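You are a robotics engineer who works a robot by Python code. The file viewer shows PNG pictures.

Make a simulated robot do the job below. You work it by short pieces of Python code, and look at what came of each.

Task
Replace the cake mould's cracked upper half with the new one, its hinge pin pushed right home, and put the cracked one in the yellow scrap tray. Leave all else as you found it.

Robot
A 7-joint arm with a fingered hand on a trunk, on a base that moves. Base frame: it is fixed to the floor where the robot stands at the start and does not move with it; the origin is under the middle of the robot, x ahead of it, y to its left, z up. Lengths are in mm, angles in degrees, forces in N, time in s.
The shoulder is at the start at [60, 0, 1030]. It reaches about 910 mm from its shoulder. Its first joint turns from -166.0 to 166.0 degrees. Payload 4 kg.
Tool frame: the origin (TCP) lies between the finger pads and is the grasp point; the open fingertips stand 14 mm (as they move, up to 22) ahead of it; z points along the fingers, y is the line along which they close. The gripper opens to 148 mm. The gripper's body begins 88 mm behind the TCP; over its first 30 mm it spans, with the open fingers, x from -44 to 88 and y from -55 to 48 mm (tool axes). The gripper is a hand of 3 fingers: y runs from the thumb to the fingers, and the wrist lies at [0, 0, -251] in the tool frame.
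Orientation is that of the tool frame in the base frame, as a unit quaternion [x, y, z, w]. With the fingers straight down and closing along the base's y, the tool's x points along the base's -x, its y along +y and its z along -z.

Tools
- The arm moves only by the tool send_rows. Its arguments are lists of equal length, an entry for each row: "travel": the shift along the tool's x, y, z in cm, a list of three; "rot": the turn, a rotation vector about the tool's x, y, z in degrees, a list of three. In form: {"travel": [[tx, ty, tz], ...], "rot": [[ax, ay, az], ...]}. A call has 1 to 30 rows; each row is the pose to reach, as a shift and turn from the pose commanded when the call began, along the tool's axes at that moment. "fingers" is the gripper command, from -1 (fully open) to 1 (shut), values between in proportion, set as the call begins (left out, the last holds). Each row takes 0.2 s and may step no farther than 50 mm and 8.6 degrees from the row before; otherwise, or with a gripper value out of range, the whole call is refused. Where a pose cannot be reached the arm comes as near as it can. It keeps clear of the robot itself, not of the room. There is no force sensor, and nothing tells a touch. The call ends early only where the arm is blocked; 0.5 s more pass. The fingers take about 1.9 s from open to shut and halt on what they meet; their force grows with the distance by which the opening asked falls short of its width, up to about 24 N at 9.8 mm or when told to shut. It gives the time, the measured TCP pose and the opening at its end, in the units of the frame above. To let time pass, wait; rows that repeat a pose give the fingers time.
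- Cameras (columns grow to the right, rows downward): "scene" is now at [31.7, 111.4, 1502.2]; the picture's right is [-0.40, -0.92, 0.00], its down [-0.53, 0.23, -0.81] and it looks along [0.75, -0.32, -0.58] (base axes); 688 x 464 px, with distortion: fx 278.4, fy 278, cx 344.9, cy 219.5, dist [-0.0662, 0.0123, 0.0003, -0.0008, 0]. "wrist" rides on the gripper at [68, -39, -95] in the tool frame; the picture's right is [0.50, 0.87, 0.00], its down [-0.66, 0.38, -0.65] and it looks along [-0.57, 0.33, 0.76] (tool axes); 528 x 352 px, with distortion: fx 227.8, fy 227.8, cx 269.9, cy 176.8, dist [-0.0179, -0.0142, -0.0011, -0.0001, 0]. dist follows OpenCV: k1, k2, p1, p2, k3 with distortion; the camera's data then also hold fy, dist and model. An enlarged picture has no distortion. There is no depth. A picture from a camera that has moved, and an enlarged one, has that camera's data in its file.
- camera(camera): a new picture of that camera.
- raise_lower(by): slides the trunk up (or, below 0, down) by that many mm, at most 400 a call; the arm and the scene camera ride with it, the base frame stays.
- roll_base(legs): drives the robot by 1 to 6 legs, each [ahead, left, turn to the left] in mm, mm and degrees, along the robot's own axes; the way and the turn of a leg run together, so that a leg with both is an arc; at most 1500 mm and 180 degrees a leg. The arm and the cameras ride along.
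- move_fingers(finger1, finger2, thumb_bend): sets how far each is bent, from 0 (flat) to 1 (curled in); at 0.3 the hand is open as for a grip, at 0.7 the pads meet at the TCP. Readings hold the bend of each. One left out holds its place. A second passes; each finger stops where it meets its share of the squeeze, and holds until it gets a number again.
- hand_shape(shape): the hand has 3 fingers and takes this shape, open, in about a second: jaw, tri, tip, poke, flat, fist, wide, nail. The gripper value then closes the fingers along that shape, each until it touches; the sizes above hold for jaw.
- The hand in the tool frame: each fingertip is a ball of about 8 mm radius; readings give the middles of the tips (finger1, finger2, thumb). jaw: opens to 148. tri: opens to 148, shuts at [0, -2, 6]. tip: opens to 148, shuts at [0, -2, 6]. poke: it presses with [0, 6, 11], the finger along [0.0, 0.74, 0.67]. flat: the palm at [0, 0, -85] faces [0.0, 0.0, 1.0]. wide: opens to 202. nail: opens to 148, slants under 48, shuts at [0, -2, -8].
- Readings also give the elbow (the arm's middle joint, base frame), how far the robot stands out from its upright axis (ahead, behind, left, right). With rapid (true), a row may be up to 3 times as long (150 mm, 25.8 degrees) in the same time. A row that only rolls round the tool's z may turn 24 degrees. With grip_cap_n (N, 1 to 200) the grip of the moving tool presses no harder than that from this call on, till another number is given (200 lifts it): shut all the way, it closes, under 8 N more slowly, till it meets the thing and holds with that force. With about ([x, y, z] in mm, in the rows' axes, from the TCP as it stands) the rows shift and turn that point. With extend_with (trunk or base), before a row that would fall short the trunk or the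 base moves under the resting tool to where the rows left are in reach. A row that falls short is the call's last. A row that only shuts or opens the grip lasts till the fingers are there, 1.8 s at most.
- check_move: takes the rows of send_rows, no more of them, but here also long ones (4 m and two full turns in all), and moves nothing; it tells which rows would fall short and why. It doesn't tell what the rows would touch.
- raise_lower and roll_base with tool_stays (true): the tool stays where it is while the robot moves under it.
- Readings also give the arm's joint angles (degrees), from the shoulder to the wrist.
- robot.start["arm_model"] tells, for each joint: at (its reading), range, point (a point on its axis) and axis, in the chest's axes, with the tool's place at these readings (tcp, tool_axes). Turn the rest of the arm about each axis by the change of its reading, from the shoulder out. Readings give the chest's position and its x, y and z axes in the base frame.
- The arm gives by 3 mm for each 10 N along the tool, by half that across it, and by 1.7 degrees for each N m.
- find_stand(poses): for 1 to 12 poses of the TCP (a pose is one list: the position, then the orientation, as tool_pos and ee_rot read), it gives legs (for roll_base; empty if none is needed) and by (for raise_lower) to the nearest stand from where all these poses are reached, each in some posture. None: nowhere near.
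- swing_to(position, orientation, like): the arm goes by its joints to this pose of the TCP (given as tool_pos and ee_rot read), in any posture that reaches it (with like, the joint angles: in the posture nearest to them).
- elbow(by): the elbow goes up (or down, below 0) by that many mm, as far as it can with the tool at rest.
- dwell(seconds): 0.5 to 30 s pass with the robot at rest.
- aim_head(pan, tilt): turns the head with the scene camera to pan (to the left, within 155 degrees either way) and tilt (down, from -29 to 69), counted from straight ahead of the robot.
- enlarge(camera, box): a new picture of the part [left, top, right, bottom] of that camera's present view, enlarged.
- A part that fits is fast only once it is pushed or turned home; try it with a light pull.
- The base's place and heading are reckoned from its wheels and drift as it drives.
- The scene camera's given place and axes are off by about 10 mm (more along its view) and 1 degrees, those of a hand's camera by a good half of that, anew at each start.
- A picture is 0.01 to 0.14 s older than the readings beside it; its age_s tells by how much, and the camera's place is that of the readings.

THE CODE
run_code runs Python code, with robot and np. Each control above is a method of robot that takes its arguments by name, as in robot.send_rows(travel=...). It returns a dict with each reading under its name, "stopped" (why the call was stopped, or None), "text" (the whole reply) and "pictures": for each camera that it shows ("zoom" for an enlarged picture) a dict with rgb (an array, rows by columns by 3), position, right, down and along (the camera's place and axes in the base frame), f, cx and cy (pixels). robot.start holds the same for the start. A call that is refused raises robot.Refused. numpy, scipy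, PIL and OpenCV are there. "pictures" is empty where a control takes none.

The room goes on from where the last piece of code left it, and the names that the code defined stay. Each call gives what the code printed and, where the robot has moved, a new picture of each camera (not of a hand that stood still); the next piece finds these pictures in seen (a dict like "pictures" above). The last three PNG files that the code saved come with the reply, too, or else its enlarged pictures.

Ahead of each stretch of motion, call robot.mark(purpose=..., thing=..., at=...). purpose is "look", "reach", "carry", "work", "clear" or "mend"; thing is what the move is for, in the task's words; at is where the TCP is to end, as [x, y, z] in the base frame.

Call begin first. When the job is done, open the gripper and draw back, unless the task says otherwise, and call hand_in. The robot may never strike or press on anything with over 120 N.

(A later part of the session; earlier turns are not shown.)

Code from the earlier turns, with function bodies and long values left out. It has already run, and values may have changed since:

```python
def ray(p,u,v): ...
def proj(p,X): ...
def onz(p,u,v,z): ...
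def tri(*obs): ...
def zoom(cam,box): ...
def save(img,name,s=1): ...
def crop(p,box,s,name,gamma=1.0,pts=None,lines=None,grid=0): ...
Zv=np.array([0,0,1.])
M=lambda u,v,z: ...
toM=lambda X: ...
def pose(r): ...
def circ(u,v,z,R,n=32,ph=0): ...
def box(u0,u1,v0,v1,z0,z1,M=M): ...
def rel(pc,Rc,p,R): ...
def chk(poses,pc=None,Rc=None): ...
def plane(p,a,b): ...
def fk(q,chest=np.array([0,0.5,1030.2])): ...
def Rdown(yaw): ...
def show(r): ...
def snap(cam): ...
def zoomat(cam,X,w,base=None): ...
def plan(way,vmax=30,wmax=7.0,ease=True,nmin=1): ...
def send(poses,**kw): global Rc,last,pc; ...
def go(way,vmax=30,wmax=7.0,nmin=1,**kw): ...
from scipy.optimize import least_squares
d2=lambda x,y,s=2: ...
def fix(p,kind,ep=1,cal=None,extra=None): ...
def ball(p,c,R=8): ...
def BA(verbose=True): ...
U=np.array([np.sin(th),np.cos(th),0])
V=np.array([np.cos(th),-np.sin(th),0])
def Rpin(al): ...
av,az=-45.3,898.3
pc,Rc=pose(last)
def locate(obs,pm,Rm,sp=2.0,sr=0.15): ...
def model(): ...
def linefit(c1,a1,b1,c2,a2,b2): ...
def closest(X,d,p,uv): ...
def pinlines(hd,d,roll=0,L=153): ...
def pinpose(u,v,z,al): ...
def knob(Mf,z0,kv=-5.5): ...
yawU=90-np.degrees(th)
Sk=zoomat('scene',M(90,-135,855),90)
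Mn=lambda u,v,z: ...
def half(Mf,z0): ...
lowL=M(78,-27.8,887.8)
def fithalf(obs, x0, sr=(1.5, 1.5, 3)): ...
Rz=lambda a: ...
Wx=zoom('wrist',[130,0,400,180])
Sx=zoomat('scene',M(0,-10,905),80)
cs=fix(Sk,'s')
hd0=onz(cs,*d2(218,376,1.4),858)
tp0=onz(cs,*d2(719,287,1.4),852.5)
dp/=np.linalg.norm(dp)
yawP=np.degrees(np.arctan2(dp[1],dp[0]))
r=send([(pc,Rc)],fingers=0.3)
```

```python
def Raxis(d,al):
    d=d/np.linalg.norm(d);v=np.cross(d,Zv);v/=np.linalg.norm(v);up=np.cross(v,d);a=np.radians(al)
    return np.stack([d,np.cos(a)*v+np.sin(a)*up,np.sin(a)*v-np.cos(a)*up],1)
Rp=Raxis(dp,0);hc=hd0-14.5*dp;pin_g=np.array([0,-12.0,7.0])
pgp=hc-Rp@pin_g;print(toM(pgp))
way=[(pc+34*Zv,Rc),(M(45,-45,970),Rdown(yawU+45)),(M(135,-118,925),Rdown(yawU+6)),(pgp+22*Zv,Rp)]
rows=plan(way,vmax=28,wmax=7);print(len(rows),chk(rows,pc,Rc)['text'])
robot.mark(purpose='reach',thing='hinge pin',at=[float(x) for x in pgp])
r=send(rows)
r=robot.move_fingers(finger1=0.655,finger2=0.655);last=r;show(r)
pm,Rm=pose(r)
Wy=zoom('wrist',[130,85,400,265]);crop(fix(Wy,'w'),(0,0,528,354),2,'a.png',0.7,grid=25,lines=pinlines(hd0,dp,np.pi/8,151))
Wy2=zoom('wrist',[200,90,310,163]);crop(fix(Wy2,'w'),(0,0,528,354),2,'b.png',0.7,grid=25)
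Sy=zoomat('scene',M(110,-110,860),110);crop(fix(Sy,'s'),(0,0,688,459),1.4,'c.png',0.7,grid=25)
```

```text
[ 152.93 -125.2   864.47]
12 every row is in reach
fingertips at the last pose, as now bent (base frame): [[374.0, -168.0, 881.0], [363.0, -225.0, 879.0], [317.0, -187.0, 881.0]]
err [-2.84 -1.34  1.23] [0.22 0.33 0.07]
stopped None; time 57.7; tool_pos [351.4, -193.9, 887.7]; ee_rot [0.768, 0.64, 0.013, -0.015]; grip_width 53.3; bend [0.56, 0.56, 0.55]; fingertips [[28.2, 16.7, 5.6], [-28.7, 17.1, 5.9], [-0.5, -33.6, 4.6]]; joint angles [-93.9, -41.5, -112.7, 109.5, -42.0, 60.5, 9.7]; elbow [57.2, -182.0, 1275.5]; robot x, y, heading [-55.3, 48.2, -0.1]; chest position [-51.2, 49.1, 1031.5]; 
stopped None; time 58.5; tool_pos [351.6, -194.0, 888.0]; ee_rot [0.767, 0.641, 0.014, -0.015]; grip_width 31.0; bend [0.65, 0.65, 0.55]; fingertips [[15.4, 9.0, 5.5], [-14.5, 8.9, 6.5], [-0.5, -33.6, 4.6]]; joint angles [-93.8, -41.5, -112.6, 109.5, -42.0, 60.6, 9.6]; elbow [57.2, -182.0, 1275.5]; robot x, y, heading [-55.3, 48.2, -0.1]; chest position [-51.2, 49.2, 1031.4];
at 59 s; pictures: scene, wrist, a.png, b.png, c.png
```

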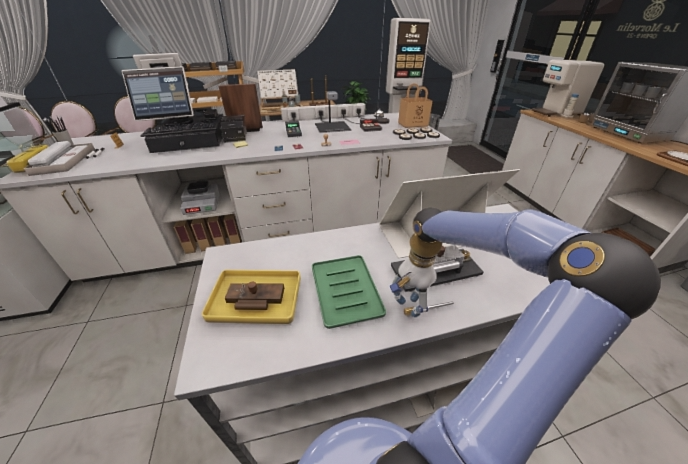

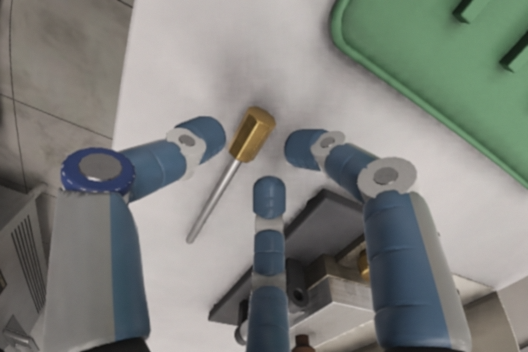

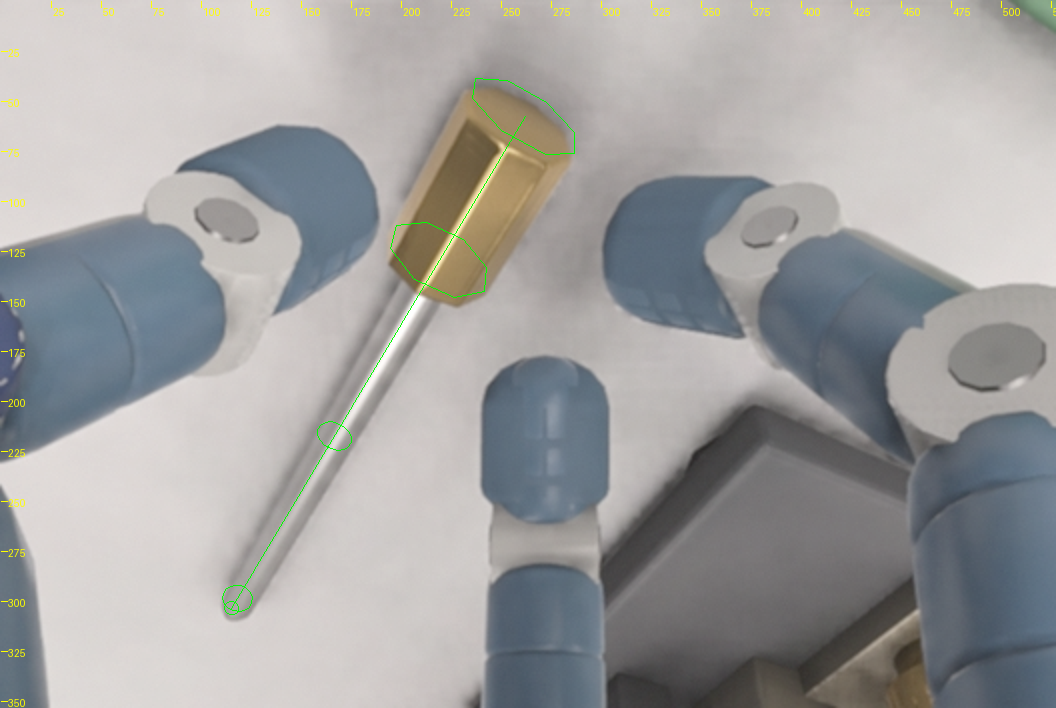

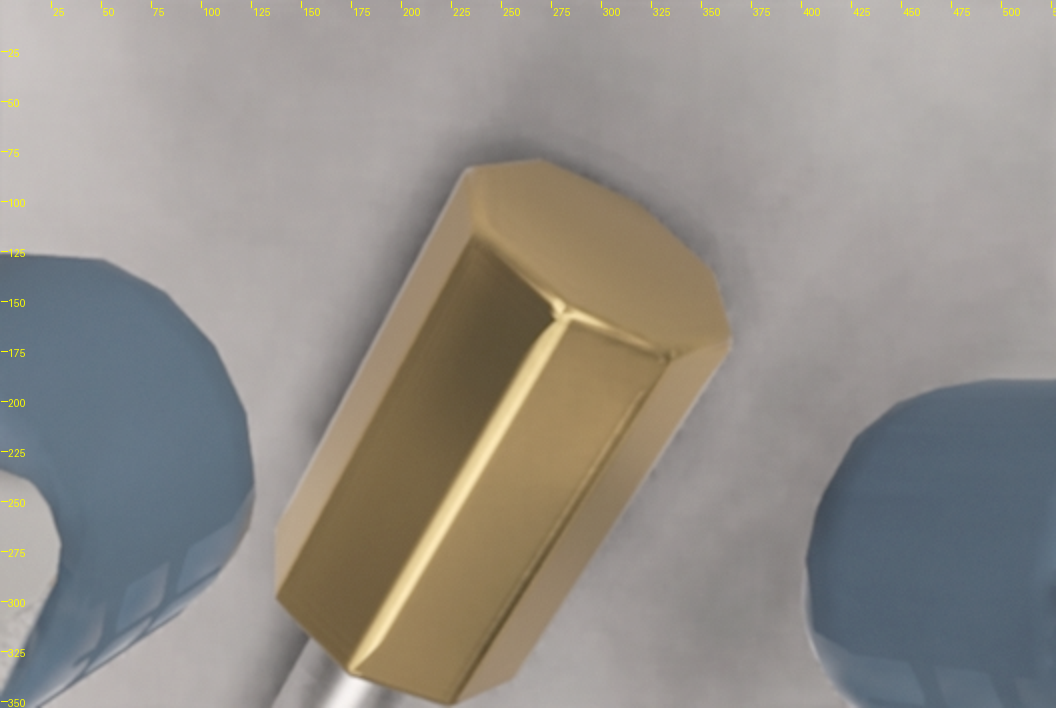

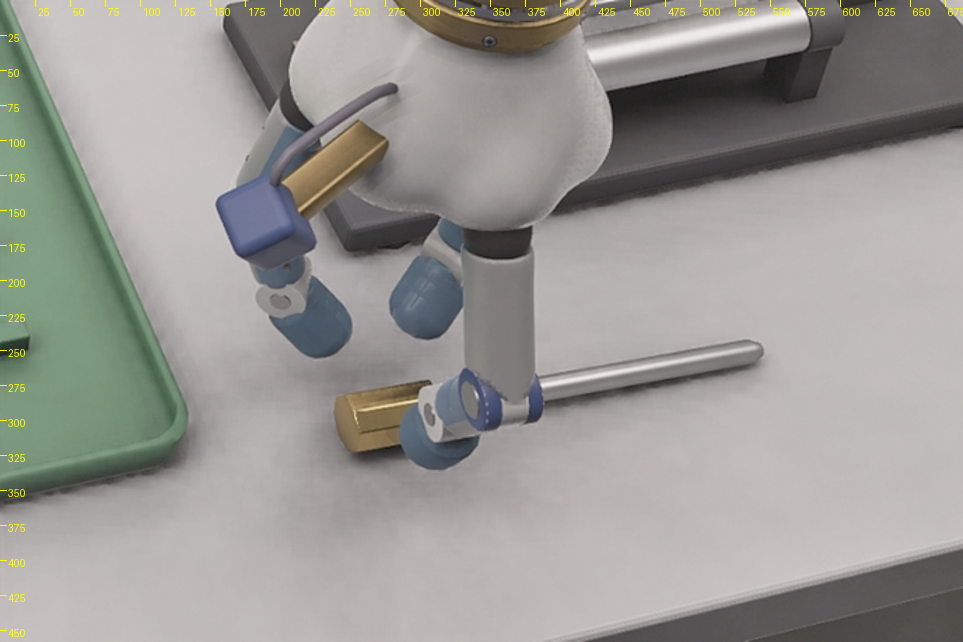

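```python
def pinpt(x,s,R,ang):
    # x: head-end position (3), yaw, pitch, roll in the mould frame
    d=np.cos(np.radians(x[4]))*(np.cos(np.radians(x[3]))*U+np.sin(np.radians(x[3]))*V)+np.sin(np.radians(x[4]))*Zv
    v=np.cross(d,Zv);v/=np.linalg.norm(v);up=np.cross(v,d);a=np.radians(ang+x[5])
    return M(*x[:3])-s*d+R*(np.cos(a)*v+np.sin(a)*up)
def fitpin(obs,x0,lines=(),prior=None):
    def res(x):
        r=[(proj(c,pinpt(x,*q))[0]-np.array(uv))/sg for c,q,uv,sg in obs]
        for c,uv,sg in lines:
            a,b=proj(c,[pinpt(x,30,0,0),pinpt(x,150,0,0)]);t=(b-a)/np.linalg.norm(b-a);w=np.array(uv)-a;r.append([(t[0]*w[1]-t[1]*w[0])/sg])
        if prior is not None: r.append((x-np.array(x0))/np.array(prior))
        return np.concatenate(r)
    s=least_squares(res,np.array(x0,float),loss='soft_l1');x=s.x
    print('pin',x,'res',np.round(s.fun,1),'sd',np.sqrt(np.diag(np.linalg.inv(s.jac.T@s.jac))));return x
def pinl(x): return [np.array([pinpt(x,s,R,a) for a in np.linspace(22.5,382.5,n+1)]) for s,R,n in ((0,9.3,8),(30,9.3,8),(80,3.6,16),(147,3.6,16),(152,1.8,12))]
cw2,cw=fix(Wy2,'w'),fix(Wy,'w');RH=9.3
obs=[(cw2,(0.3,RH,a),d2(*uv),1.5) for a,uv in [(202.5,(468,168)),(157.5,(478,231)),(112.5,(562,316)),(67.5,(668,358)),(22.5,(731,344)),(-22.5,(710,268)),(-67.5,(632,199)),(-112.5,(541,159))]]
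obs+=[(cw2,(29.7,RH,a),d2(*uv),1.5) for a,uv in [(157.5,(276,598)),(112.5,(353,671)),(67.5,(451,705)),(22.5,(513,678)),(202.5,(276,535))]]
obs+=[(cw,(147,0,0),d2(237,604),1.0)]
xp=fitpin(obs,[168,-137,858,1.5,2.3,0],prior=[20,20,20,5,0.3,3])
hcn=pinpt(xp,14.5,0,0);dpn=pinpt(xp,0,0,0)-pinpt(xp,1,0,0)
print('head in tool',Rm.T@(hcn-pm),'dir',Rm.T@dpn)
crop(cw,(0,0,528,354),2,'a.png',0.7,grid=25,lines=pinl(xp))
```

```text
pin [ 167.62 -137.46  861.05    1.04    2.8   -10.05] res [-0.3  0.4 -0.7  0.4  0.2 -1.1  0.9 -0.2 -0.1 -1.4  1.1  2.8  0.6  1.7
 -2.2  0.3  0.3  0.1 -0.6  0.4  0.1 -0.4 -0.1 -1.  -0.1 -1.5 -0.1  0.8
 -0.  -0.   0.2 -0.1  1.7 -3.4] sd [0.3  0.14 0.62 0.17 0.31 0.62]
head in tool [  0.68 -10.04  27.76] dir [ 1.   -0.   -0.01]
at 59 s; pictures: a.png
```

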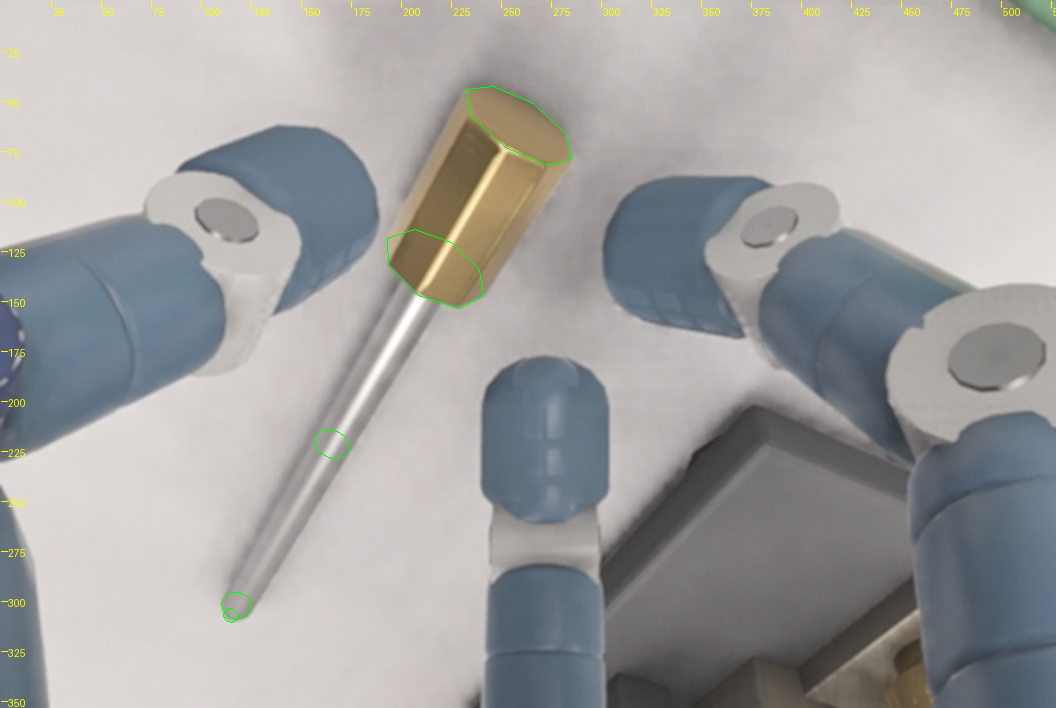

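```python
dt=Rm.T@(hcn-pm)-np.array([0,-12.0,6.3]);p5=pc+Rc@dt
pl=pc+Rc@(dt*[1,1,0])
r=send([(pl+Rc[:,2]*dt[2]*f,Rc) for f in (0.25,0.6,0.85,1.0)])
pm,Rm=pose(r)
Wz=zoom('wrist',[130,105,400,285]);crop(fix(Wz,'w'),(0,0,528,354),2,'a.png',0.7,grid=25)
Wz2=zoom('wrist',[190,110,320,197]);crop(fix(Wz2,'w'),(0,0,528,354),2,'b.png',0.7,grid=25)
Sz=zoomat('scene',M(140,-130,860),60);crop(fix(Sz,'s'),(0,0,688,459),1.4,'c.png',0.7,grid=25)
```

```text
err [-1.73 -1.82  1.66] [0.29 0.24 0.23]
stopped None; time 59.8; tool_pos [354.7, -193.3, 866.7]; ee_rot [0.767, 0.641, 0.014, -0.015]; grip_width 30.5; bend [0.65, 0.65, 0.55]; fingertips [[15.4, 9.0, 5.5], [-14.5, 8.9, 6.5], [-0.5, -33.6, 4.6]]; joint angles [-96.0, -42.5, -115.8, 110.4, -43.3, 57.7, 10.6]; elbow [65.8, -181.7, 1266.5]; robot x, y, heading [-55.3, 48.2, -0.1]; chest position [-53.9, 48.0, 1029.4];
at 60 s; pictures: scene, wrist, a.png, b.png, c.png
```

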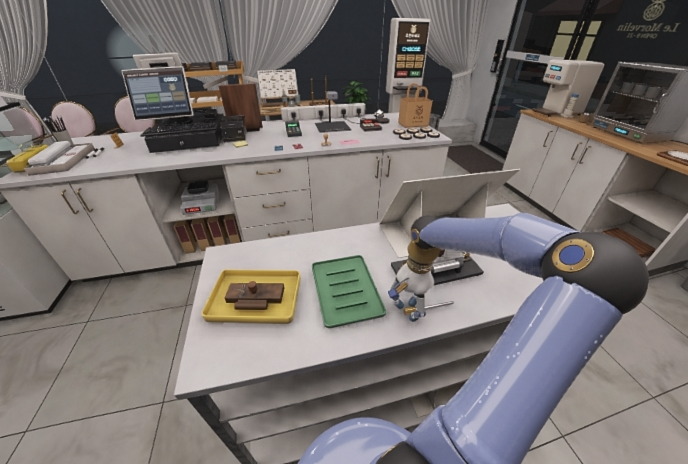

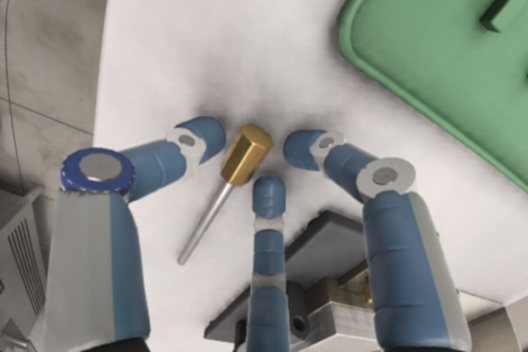

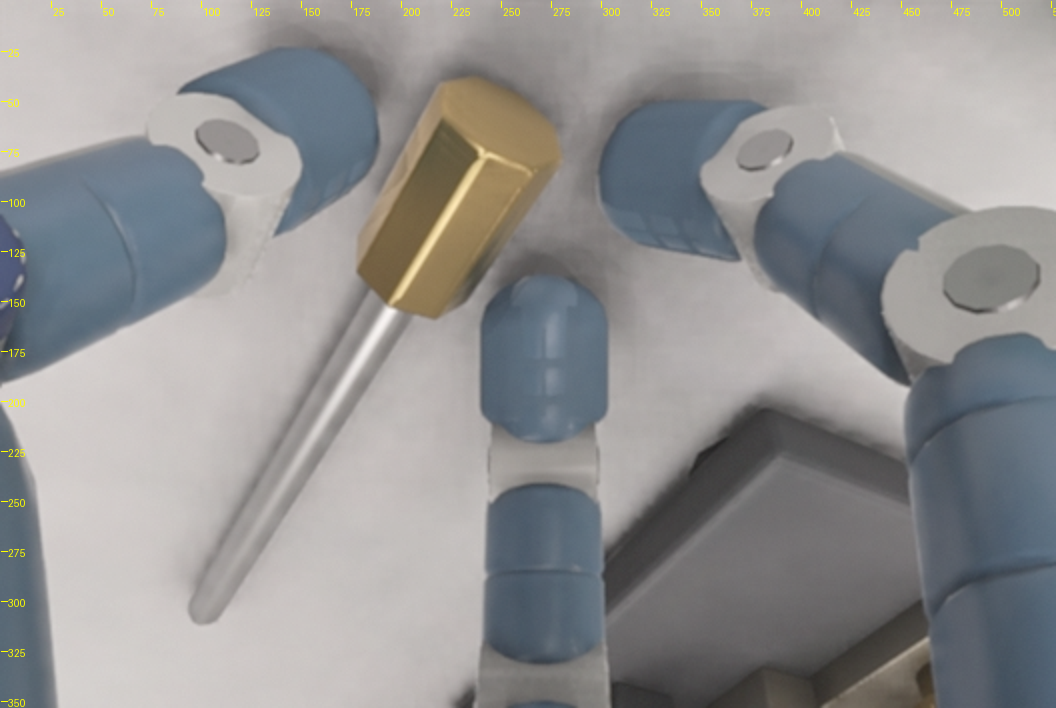

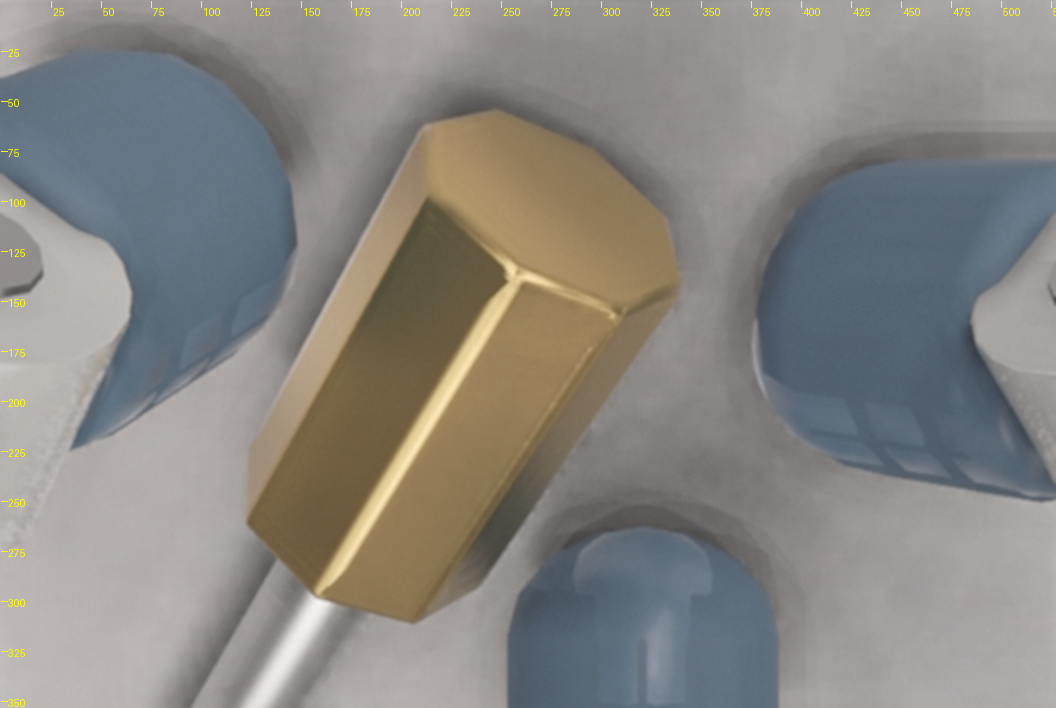

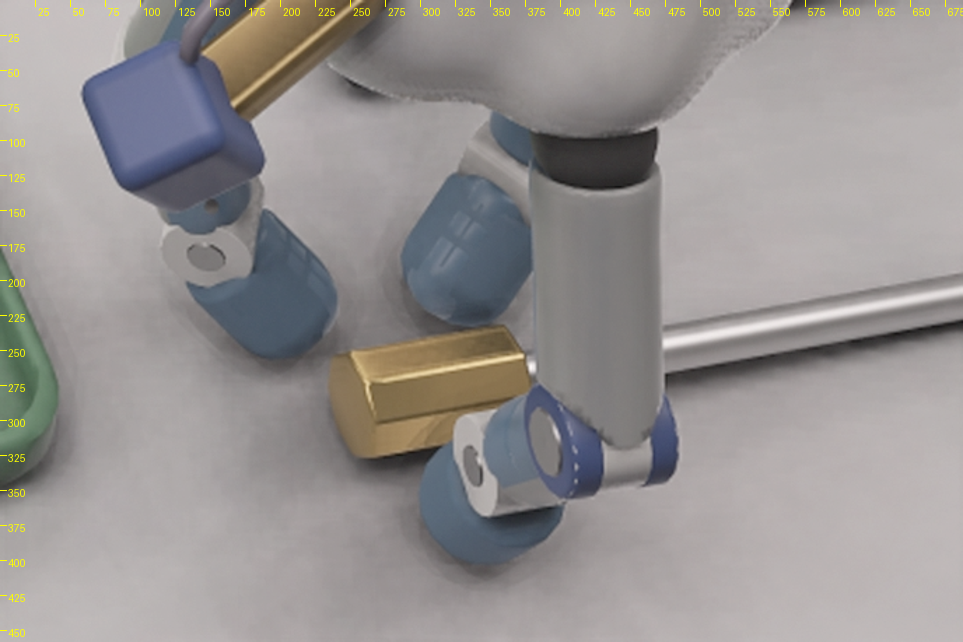

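```python
cw2,cw=fix(Wz2,'w'),fix(Wz,'w')
obs=[(cw2,(0.3,RH,a),d2(*uv),1.5) for a,uv in [(202.5,(422,127)),(157.5,(428,198)),(112.5,(515,274)),(67.5,(620,314)),(22.5,(681,288)),(-22.5,(667,218)),(-67.5,(594,149)),(-112.5,(497,109))]]
obs+=[(cw2,(29.7,RH,a),d2(*uv),1.5) for a,uv in [(157.5,(247,523)),(112.5,(320,595)),(67.5,(414,622)),(22.5,(478,589)),(202.5,(249,452))]]
obs+=[(cw,(147,0,0),d2(205,607),1.0)]
xp=fitpin(obs,[168,-137,858,1.5,2.3,-10],prior=[20,20,20,5,0.3,10])
hcn=pinpt(xp,14.5,0,0);dpn=pinpt(xp,0,0,0)-pinpt(xp,1,0,0)
now=Rm.T@(hcn-pm);print('head in tool',now,'dir',Rm.T@dpn)
if abs(now[0])<2.5 and abs(now[1]+12)<2 and abs(now[2]-6.3)<1.6:
    r=robot.move_fingers(finger1=0.69,finger2=0.69,thumb_bend=0.7); last=r; show(r)
    pm,Rm=pose(r)
    Wa3=zoom('wrist',[130,105,400,285]);crop(fix(Wa3,'w'),(0,0,528,354),2,'a.png',0.7,grid=25)
    Sa3=zoomat('scene',M(110,-110,860),110);crop(fix(Sa3,'s'),(0,0,688,459),1.4,'c.png',0.7,grid=25)
```

```text
pin [ 168.11 -137.24  861.02    0.98    2.88   -9.47] res [ 1.1 -0.5  0.9 -1.5 -0.3  0.2  0.4 -0.1  0.3  0.2 -0.2  1.  -1.1  0.2
 -1.2  0.3  0.1 -0.1 -0.8  0.3  0.3  0.  -0.5 -0.7  0.2 -0.2  0.4  0.7
  0.  -0.   0.2 -0.1  1.9  0.1] sd [0.3  0.13 0.51 0.17 0.26 0.56]
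head in tool [  0.81 -12.85   6.51] dir [ 1.   -0.01 -0.01]
stopped None; time 61.1; tool_pos [351.8, -193.0, 869.8]; ee_rot [0.767, 0.641, 0.007, -0.02]; grip_width 17.3; bend [0.69, 0.69, 0.68]; fingertips [[8.2, 5.5, 5.0], [-9.4, 5.2, 5.9], [0.0, -25.0, 13.8]]; joint angles [-96.3, -42.3, -115.7, 109.8, -42.7, 59.2, 10.3]; elbow [67.0, -184.7, 1268.5]; robot x, y, heading [-55.4, 48.2, -0.1]; chest position [-53.9, 50.3, 1031.0];
at 61 s; pictures: scene, wrist, a.png, c.png
```

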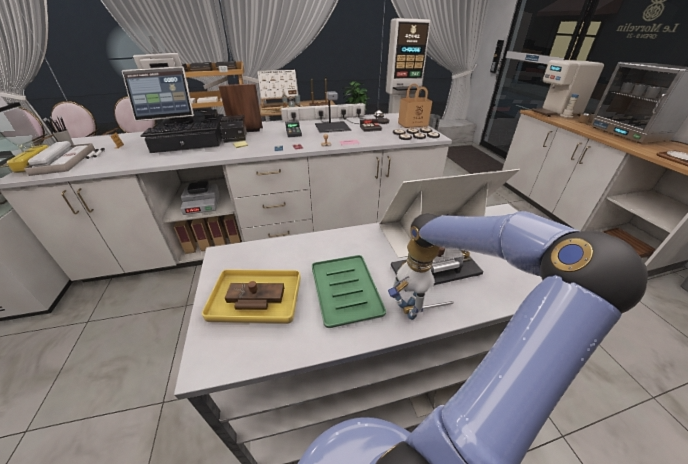

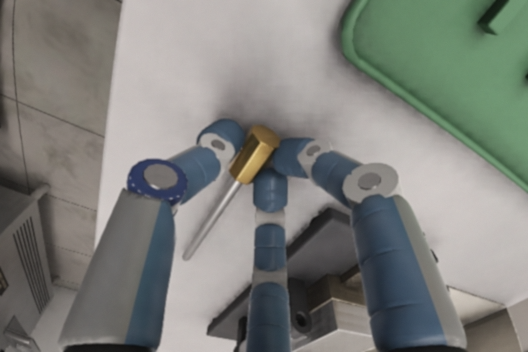

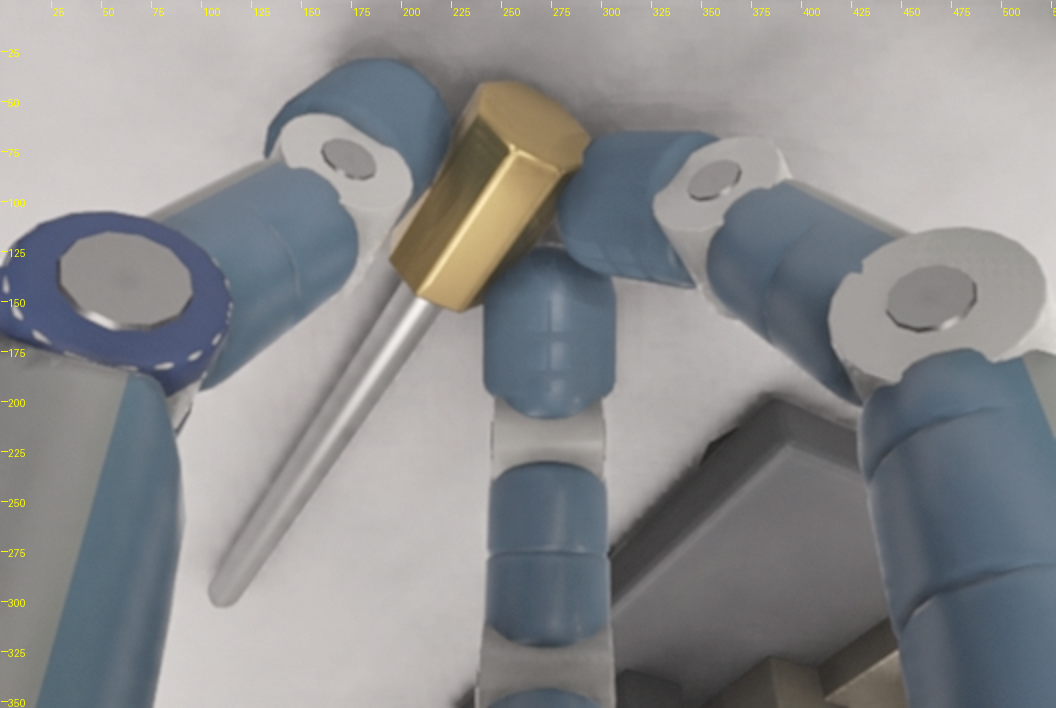

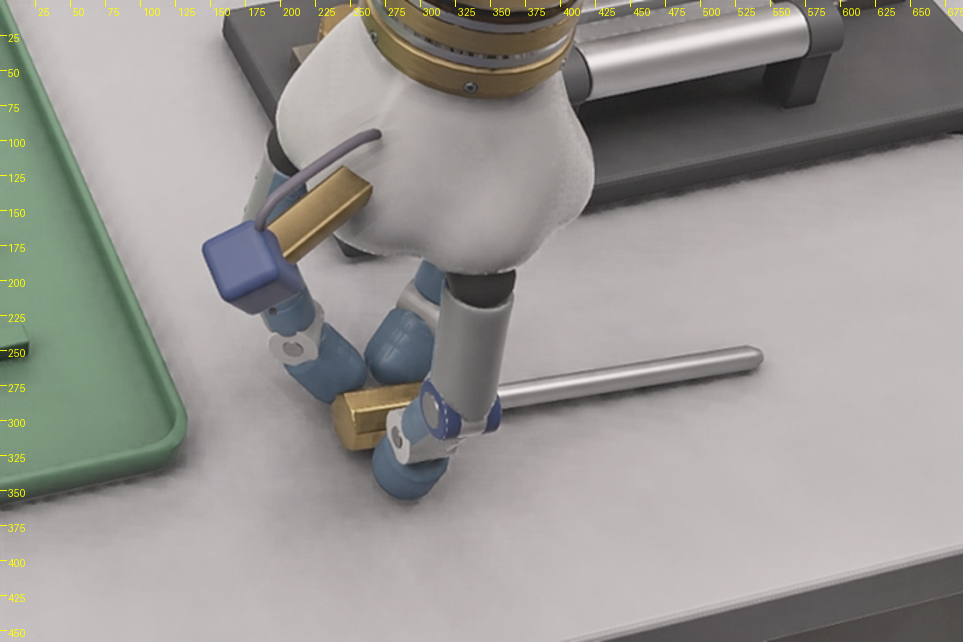

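```python
dcomp=np.cos(np.radians(4))*U-np.sin(np.radians(4))*Zv
pin_h=np.array([0,-8.5,9.0])
def pp(u,v,z,al,d): R=Raxis(d,al); return (M(u,v,z)-R@pin_h,R)
way=[(pc+14*Zv,Rc),pp(172,-122,893,14,U),pp(205,-75,900,42,dcomp),pp(214,-50,899,52,dcomp)]
rows=plan(way,vmax=16,wmax=6);print(len(rows),chk(rows,pc,Rc)['text'])
robot.mark(purpose='carry',thing='hinge pin',at=[float(x) for x in way[-1][0]])
r=send(rows)
pm,Rm=pose(r)
def looks():
    global Wi1,Wi2,Si1,Wfull
    Wfull=snap('wrist')
    Wi1=zoom('wrist',[130,105,400,285]);crop(fix(Wi1,'w'),(0,0,528,354),2,'a.png',0.7,grid=25)
    Wi2=zoom('wrist',[150,215,250,282]);crop(fix(Wi2,'w'),(0,0,528,354),2,'b.png',0.7,grid=25)
    Si1=zoomat('scene',M(100,av,az),70);crop(fix(Si1,'s'),(0,0,688,459),1.5,'c.png',0.7,grid=25)
looks()
```

```text
11 every row is in reach
fingertips at the last pose, as now bent (base frame): [[443.0, -137.0, 912.0], [440.0, -154.0, 913.0], [429.0, -145.0, 883.0]]
err [-2.02 -1.3  -0.51] [ 0.27 -0.01 -0.09]
stopped None; time 64.2; tool_pos [434.3, -144.1, 910.7]; ee_rot [0.674, 0.594, 0.262, 0.352]; grip_width 16.1; bend [0.68, 0.69, 0.7]; fingertips [[8.9, 4.6, 8.4], [-8.4, 4.4, 6.2], [-0.3, -24.0, 14.7]]; joint angles [-116.7, -16.4, -147.8, 142.6, -22.7, -27.3, -3.8]; elbow [84.9, -53.4, 1346.5]; robot x, y, heading [-55.3, 48.2, -0.1]; chest position [-52.8, 48.8, 1031.2];
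at 64 s; pictures: scene, wrist, a.png, b.png, c.png
```

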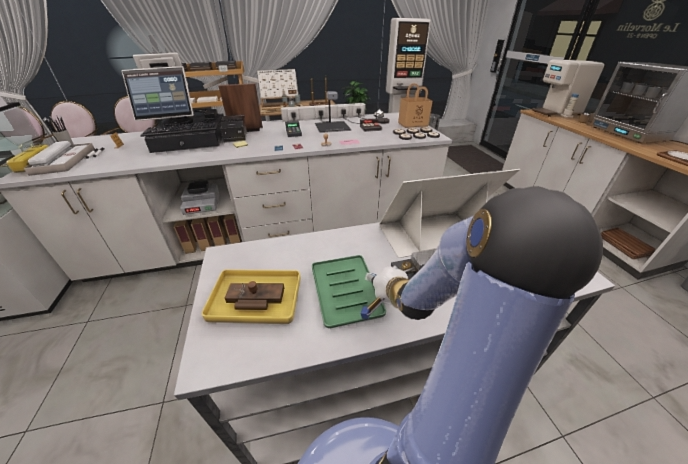

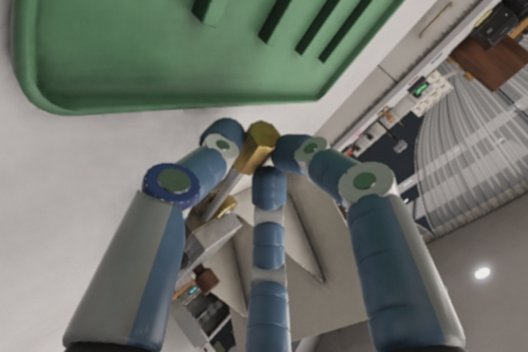

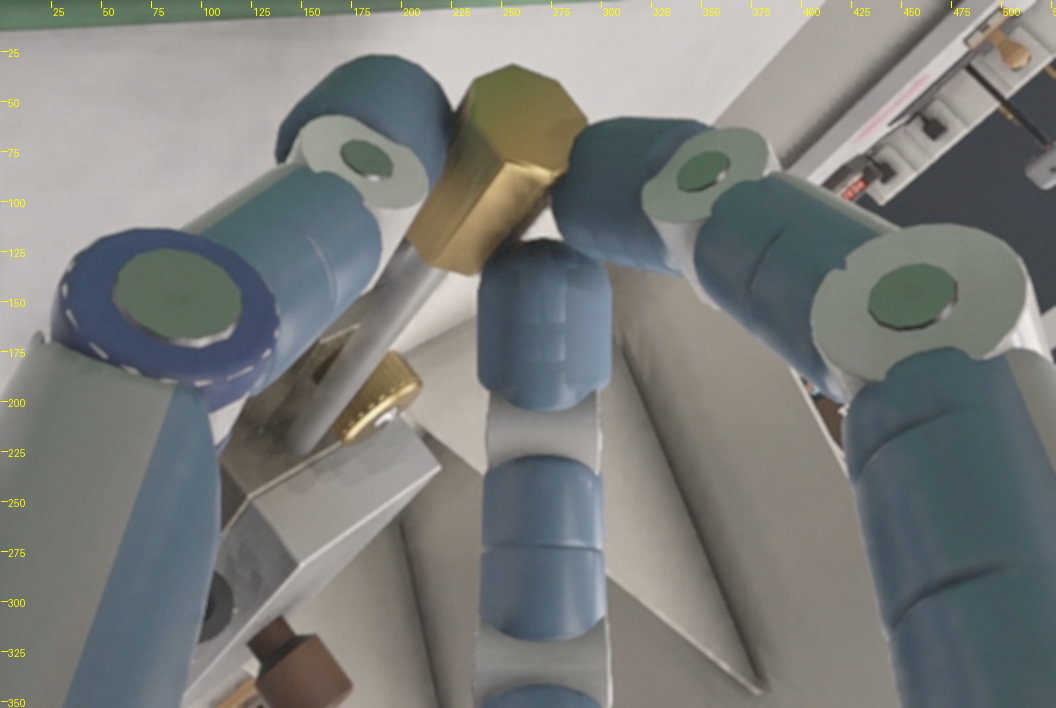

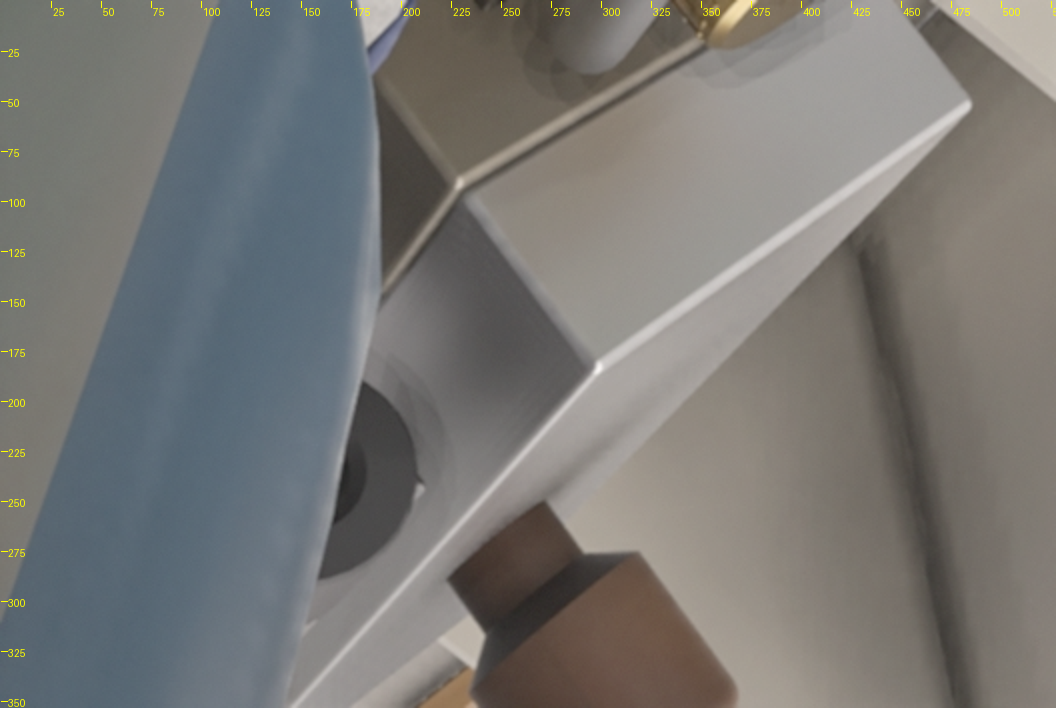

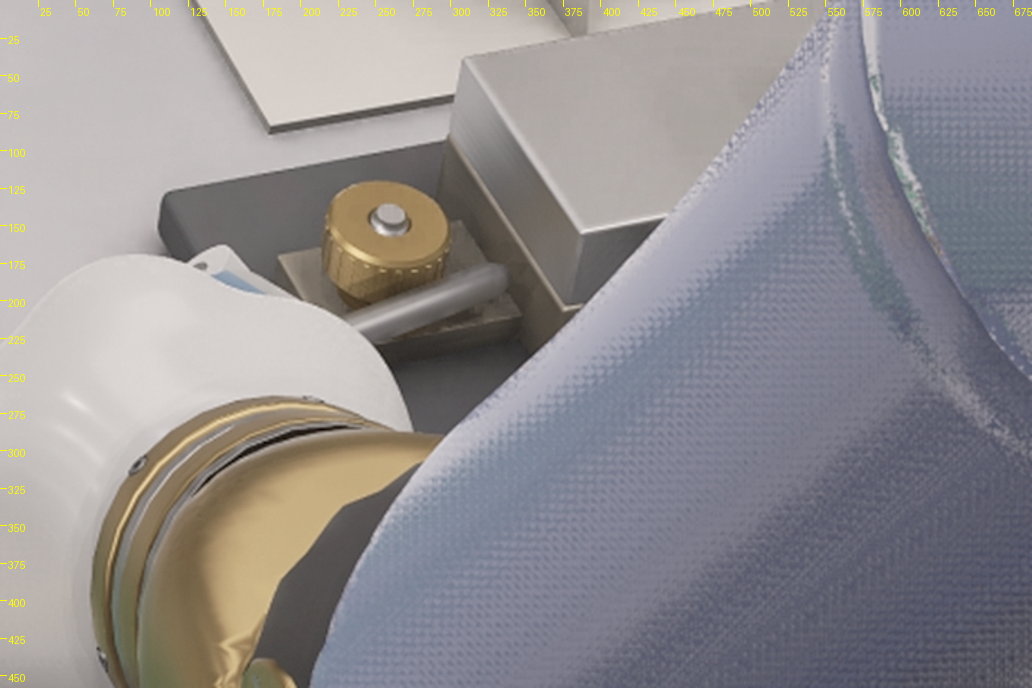

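```python
pta,Rta,cfa=locate([(Wi2,M(77.5,27.8,908.6),d2(971,103)),(Wi2,M(77.5,-27.6,908.6),d2(598,369)),(Wi2,lowL,d2(459,182))],pm,Rm,sp=3,sr=0.2)
cw,cs=cfa(Wi1),fix(Si1,'s')
obs=[(cs,(152,0,0),d2(509,275,1.5),2),(cw,(147,0,0),d2(303,440),1),(cw,(0,0,0),d2(526,122),1.5)]
xq=fitpin(obs,[228,-50,899,-12,5,0],lines=[(cs,d2(372,327,1.5),1),(cw,d2(420,265),1)],prior=[50,50,50,50,50,1])
print('tip',toM(pinpt(xq,152,0,0)),'head centre in tool',Rta.T@(pinpt(xq,14.5,0,0)-pta),'dir in tool',Rta.T@(pinpt(xq,0,0,0)-pinpt(xq,1,0,0)))
print('at nut',[toM(pinpt(xq,s,0,0)) for s in (110,120,130,140)])
crop(cw,(0,0,528,354),2,'a.png',0.7,grid=25,lines=pinl(xq))
Sfull=zoomat('scene',M(120,-30,890),120);crop(fix(Sfull,'s'),(0,0,688,459),1.5,'c.png',0.7,grid=25,lines=pinl(xq))
```

```text
corr [ 1.96 -2.31 -2.29  0.02  0.07  0.08] res [ 0.  -0.9 -2.3 -0.5  2.   4.8] sd [1.   1.87 0.55 0.2  0.2  0.22]
pin [227.17 -53.22 896.55 -16.42   5.56   0.  ] res [-0.5 -0.9 -1.7 -0.1 -0.5 -0.4 -0.1  1.2 -0.  -0.1 -0.  -0.1  0.   0. ] sd [0.85 1.47 0.68 0.44 0.26 1.  ]
tip [ 82.05 -10.46 881.83] head centre in tool [ 2.9  -8.95  9.83] dir in tool [ 0.95 -0.05 -0.32]
at nut [array([122.15, -22.28, 885.89]), array([112.6 , -19.46, 884.93]), array([103.05, -16.65, 883.96]), array([ 93.51, -13.84, 882.99])]
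at 64 s; pictures: a.png, c.png
```

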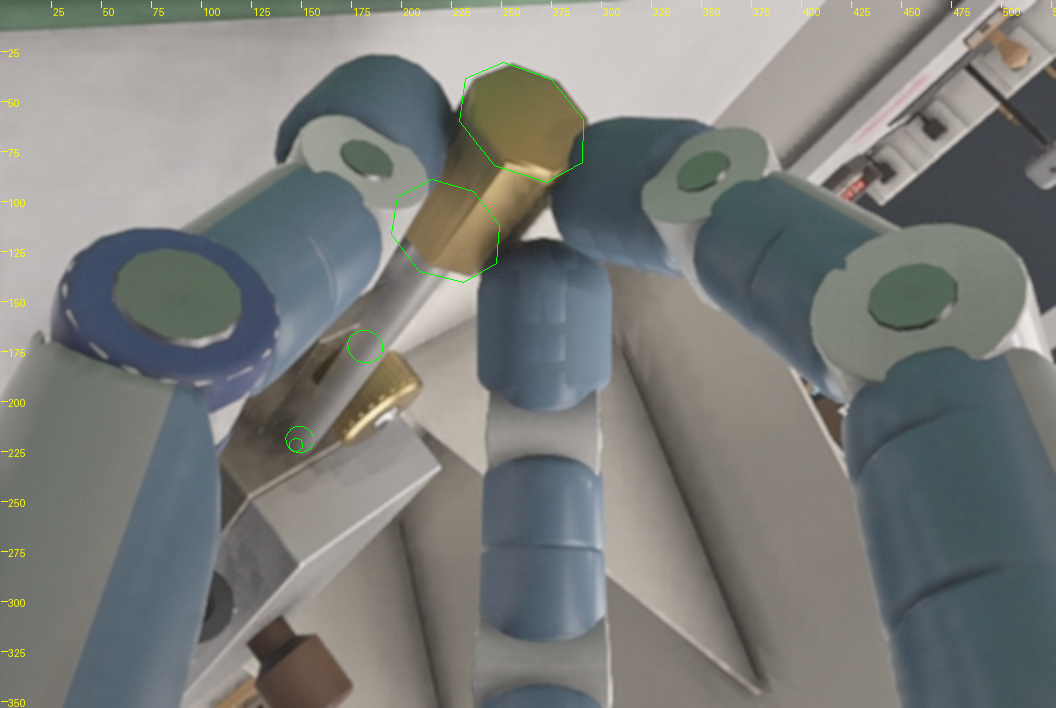

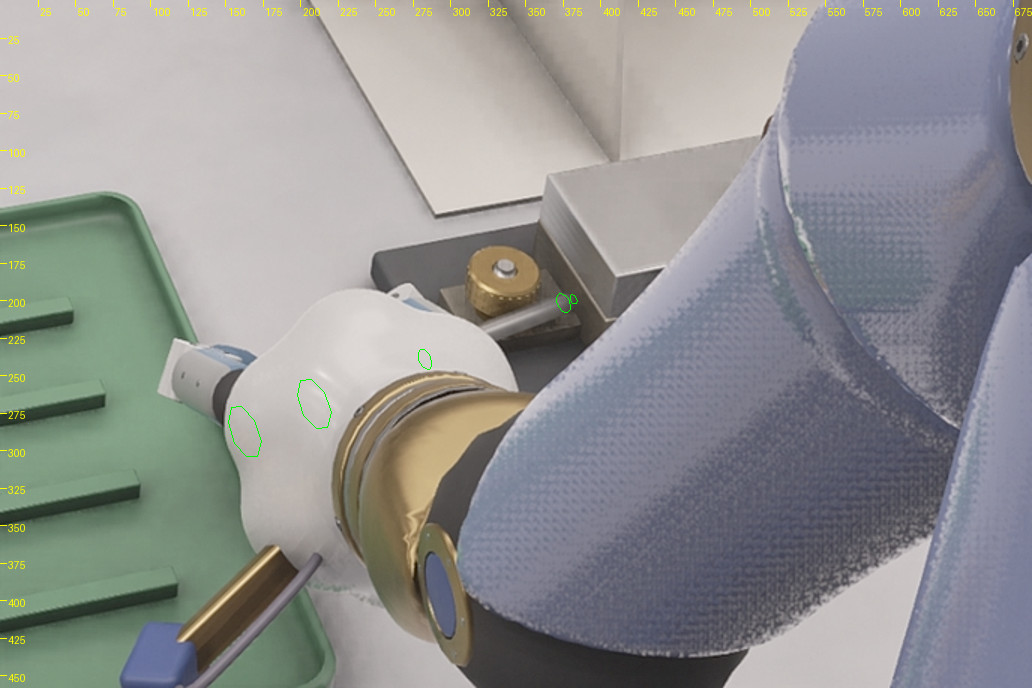

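```python
pin_h=np.array([0,-9.0,10.0])
way=[pp(214,-85,896,52,dcomp),pp(205,-125,886,48,U),pp(175,-135,874,15,U),pp(160,-137,868,-12,U)]
rows=plan(way,vmax=15,wmax=6);print(len(rows),chk(rows,pc,Rc)['text'])
robot.mark(purpose='mend',thing='hinge pin',at=[float(x) for x in pp(160,-137,860,-12,U)[0]])
r=send(rows)
pm,Rm=pose(r)
Wb3=zoom('wrist',[130,105,400,285]);crop(fix(Wb3,'w'),(0,0,528,354),2,'a.png',0.7,grid=25)
Sb3=zoomat('scene',M(110,-110,860),110);crop(fix(Sb3,'s'),(0,0,688,459),1.4,'c.png',0.7,grid=25)
```

```text
17 would fall short: row 3, 4, 5, 6, 7 (row 3: joint 4 at its end (1 is at the shoulder); short by 10.0 mm and 0.0 degrees; another posture of the arm reaches the last pose; with extend_with the robot looks for a place from which the rows are in reach)
fingertips at the last pose, as now bent (base frame): [[356.0, -178.0, 868.0], [354.0, -195.0, 869.0], [326.0, -182.0, 866.0]]
err [54.77 45.34 32.19] [-13.29 -62.64   2.  ]
stopped None; time 65.0; tool_pos [409.2, -140.1, 908.1]; ee_rot [0.674, 0.594, 0.262, 0.352]; grip_width 16.1; bend [0.69, 0.69, 0.7]; fingertips [[8.9, 4.6, 8.4], [-8.4, 4.4, 6.2], [-0.3, -24.0, 14.7]]; joint angles [-108.3, -15.4, -141.7, 146.8, -23.7, -29.1, -5.3]; elbow [63.6, -52.1, 1350.3]; robot x, y, heading [-55.3, 48.2, -0.1]; chest position [-52.7, 48.9, 1031.3];
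at 65 s; pictures: scene, wrist, a.png, c.png
```

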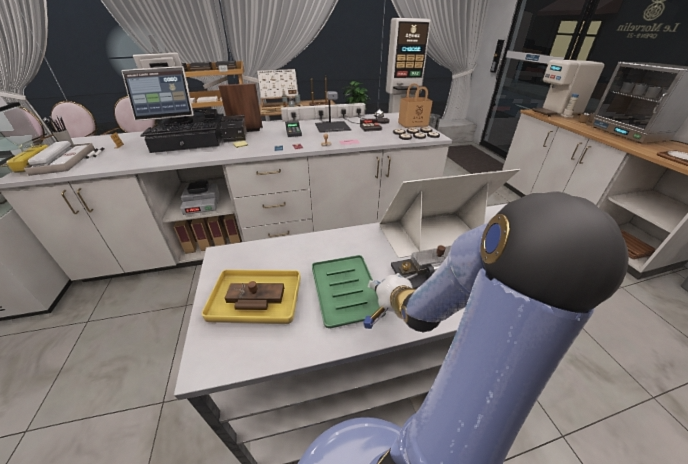

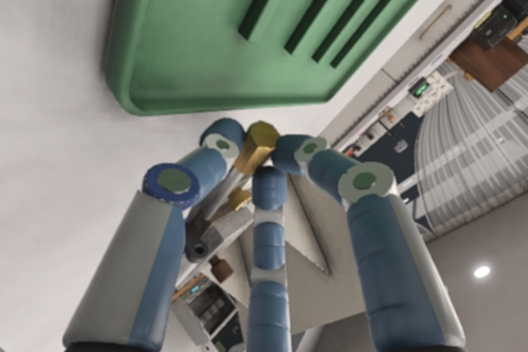

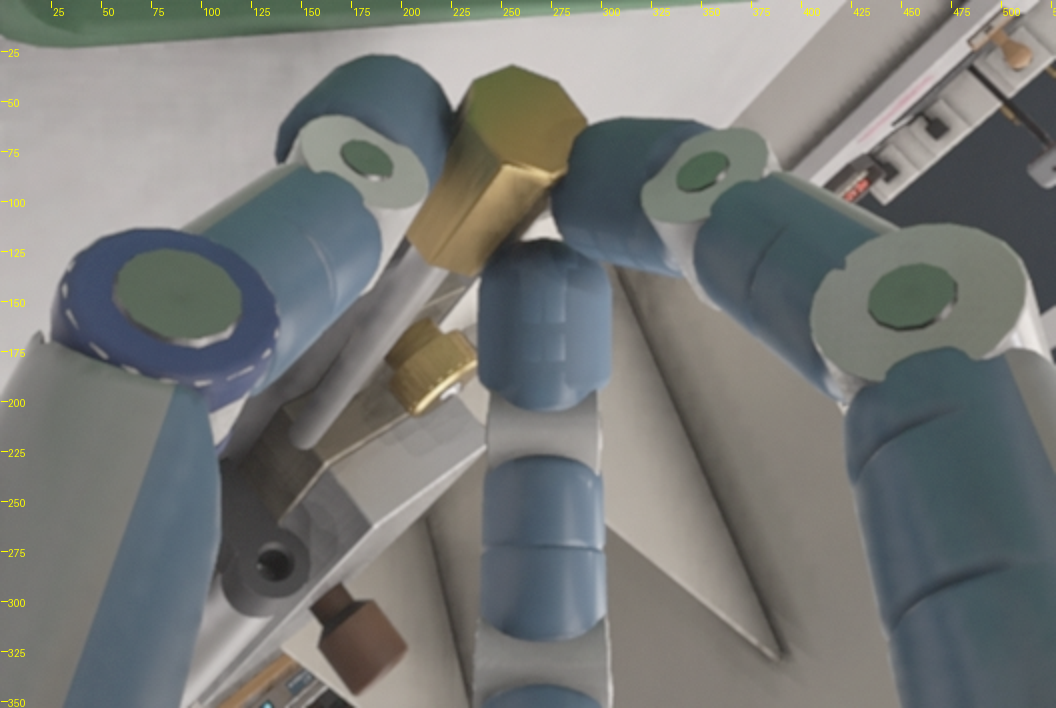

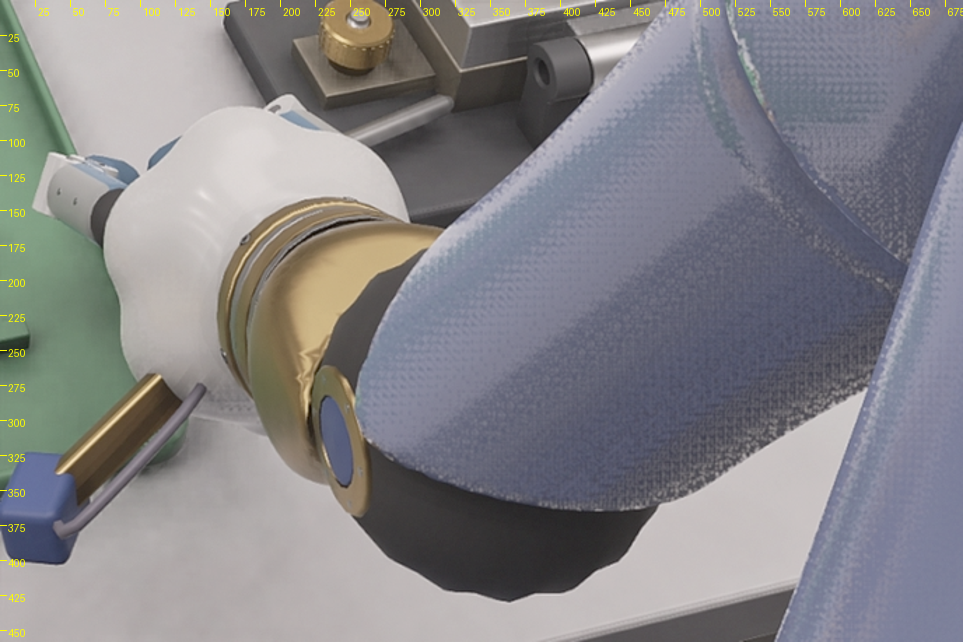

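```python
print(last['text'])
print([toM(p+R@pin_h) for p,R in rows[:4]], toM(pm+Rm@pin_h))
rr=robot.check_move(travel=[[0,0,0]],rot=[[0,0,0]]);print(rr['text']);print(np.array(last['fingertips'])@Rm.T+pm)
Wb4=zoom('wrist',[165,205,265,272]);crop(fix(Wb4,'w'),(0,0,528,354),2,'b.png',0.7,grid=25)
Sb4=zoomat('scene',M(95,-30,885),60);crop(fix(Sb4,'s'),(0,0,688,459),1.5,'c.png',0.7,grid=25)
Wb5=zoom('wrist',[215,110,305,180]);crop(fix(Wb5,'w'),(0,0,528,354),2,'a.png',0.6,grid=25)
```

```text
time: 65.0
tool_pos: [409.2, -140.1, 908.1]
ee_rot: [0.674, 0.594, 0.262, 0.352]
grip_width: 16.1
shape: fingers
bend: [0.69, 0.69, 0.7]
fingertips: [[8.9, 4.6, 8.4], [-8.4, 4.4, 6.2], [-0.3, -24.0, 14.7]]
joint angles: [-108.3, -15.4, -141.7, 146.8, -23.7, -29.1, -5.3]
elbow: [63.6, -52.1, 1350.3]
out of reach, approached as far as the arm can: row 3 (row 3: joint 4 at its end (1 is at the shoulder); short by 11.0 mm and 0.0 degrees)
joints allow a turn about the tool's z of: [290.0, -170.0]
trunk travel left (down, up): [-465.0, 125.0]
robot x, y, heading: [-55.3, 48.2, -0.1]
stands out: [483.0, 331.0, 309.0, 305.0]
chest position: [-52.7, 48.9, 1031.3]
chest axes: [[1.0, 0.0022, -0.0001], [-0.0022, 1.0, 0.0], [0.0001, 0.0, 1.0]]
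head pan, tilt: [-23.3, 35.5]
[array([213.94, -56.6 , 897.59]), array([213.97, -70.77, 896.8 ]), array([214.  , -84.94, 896.  ]), array([210.93, -98.62, 892.58])] [212.44 -76.74 894.88]
every row is in reach
fingertips at the last pose, as now bent (base frame): [[419.0, -132.0, 907.0], [416.0, -149.0, 910.0], [406.0, -141.0, 881.0]]
[[ 419.91 -132.91  905.97]
 [ 415.38 -149.59  908.29]
 [ 405.7  -141.69  880.22]]
at 65 s; pictures: scene, wrist, b.png, c.png, a.png
```

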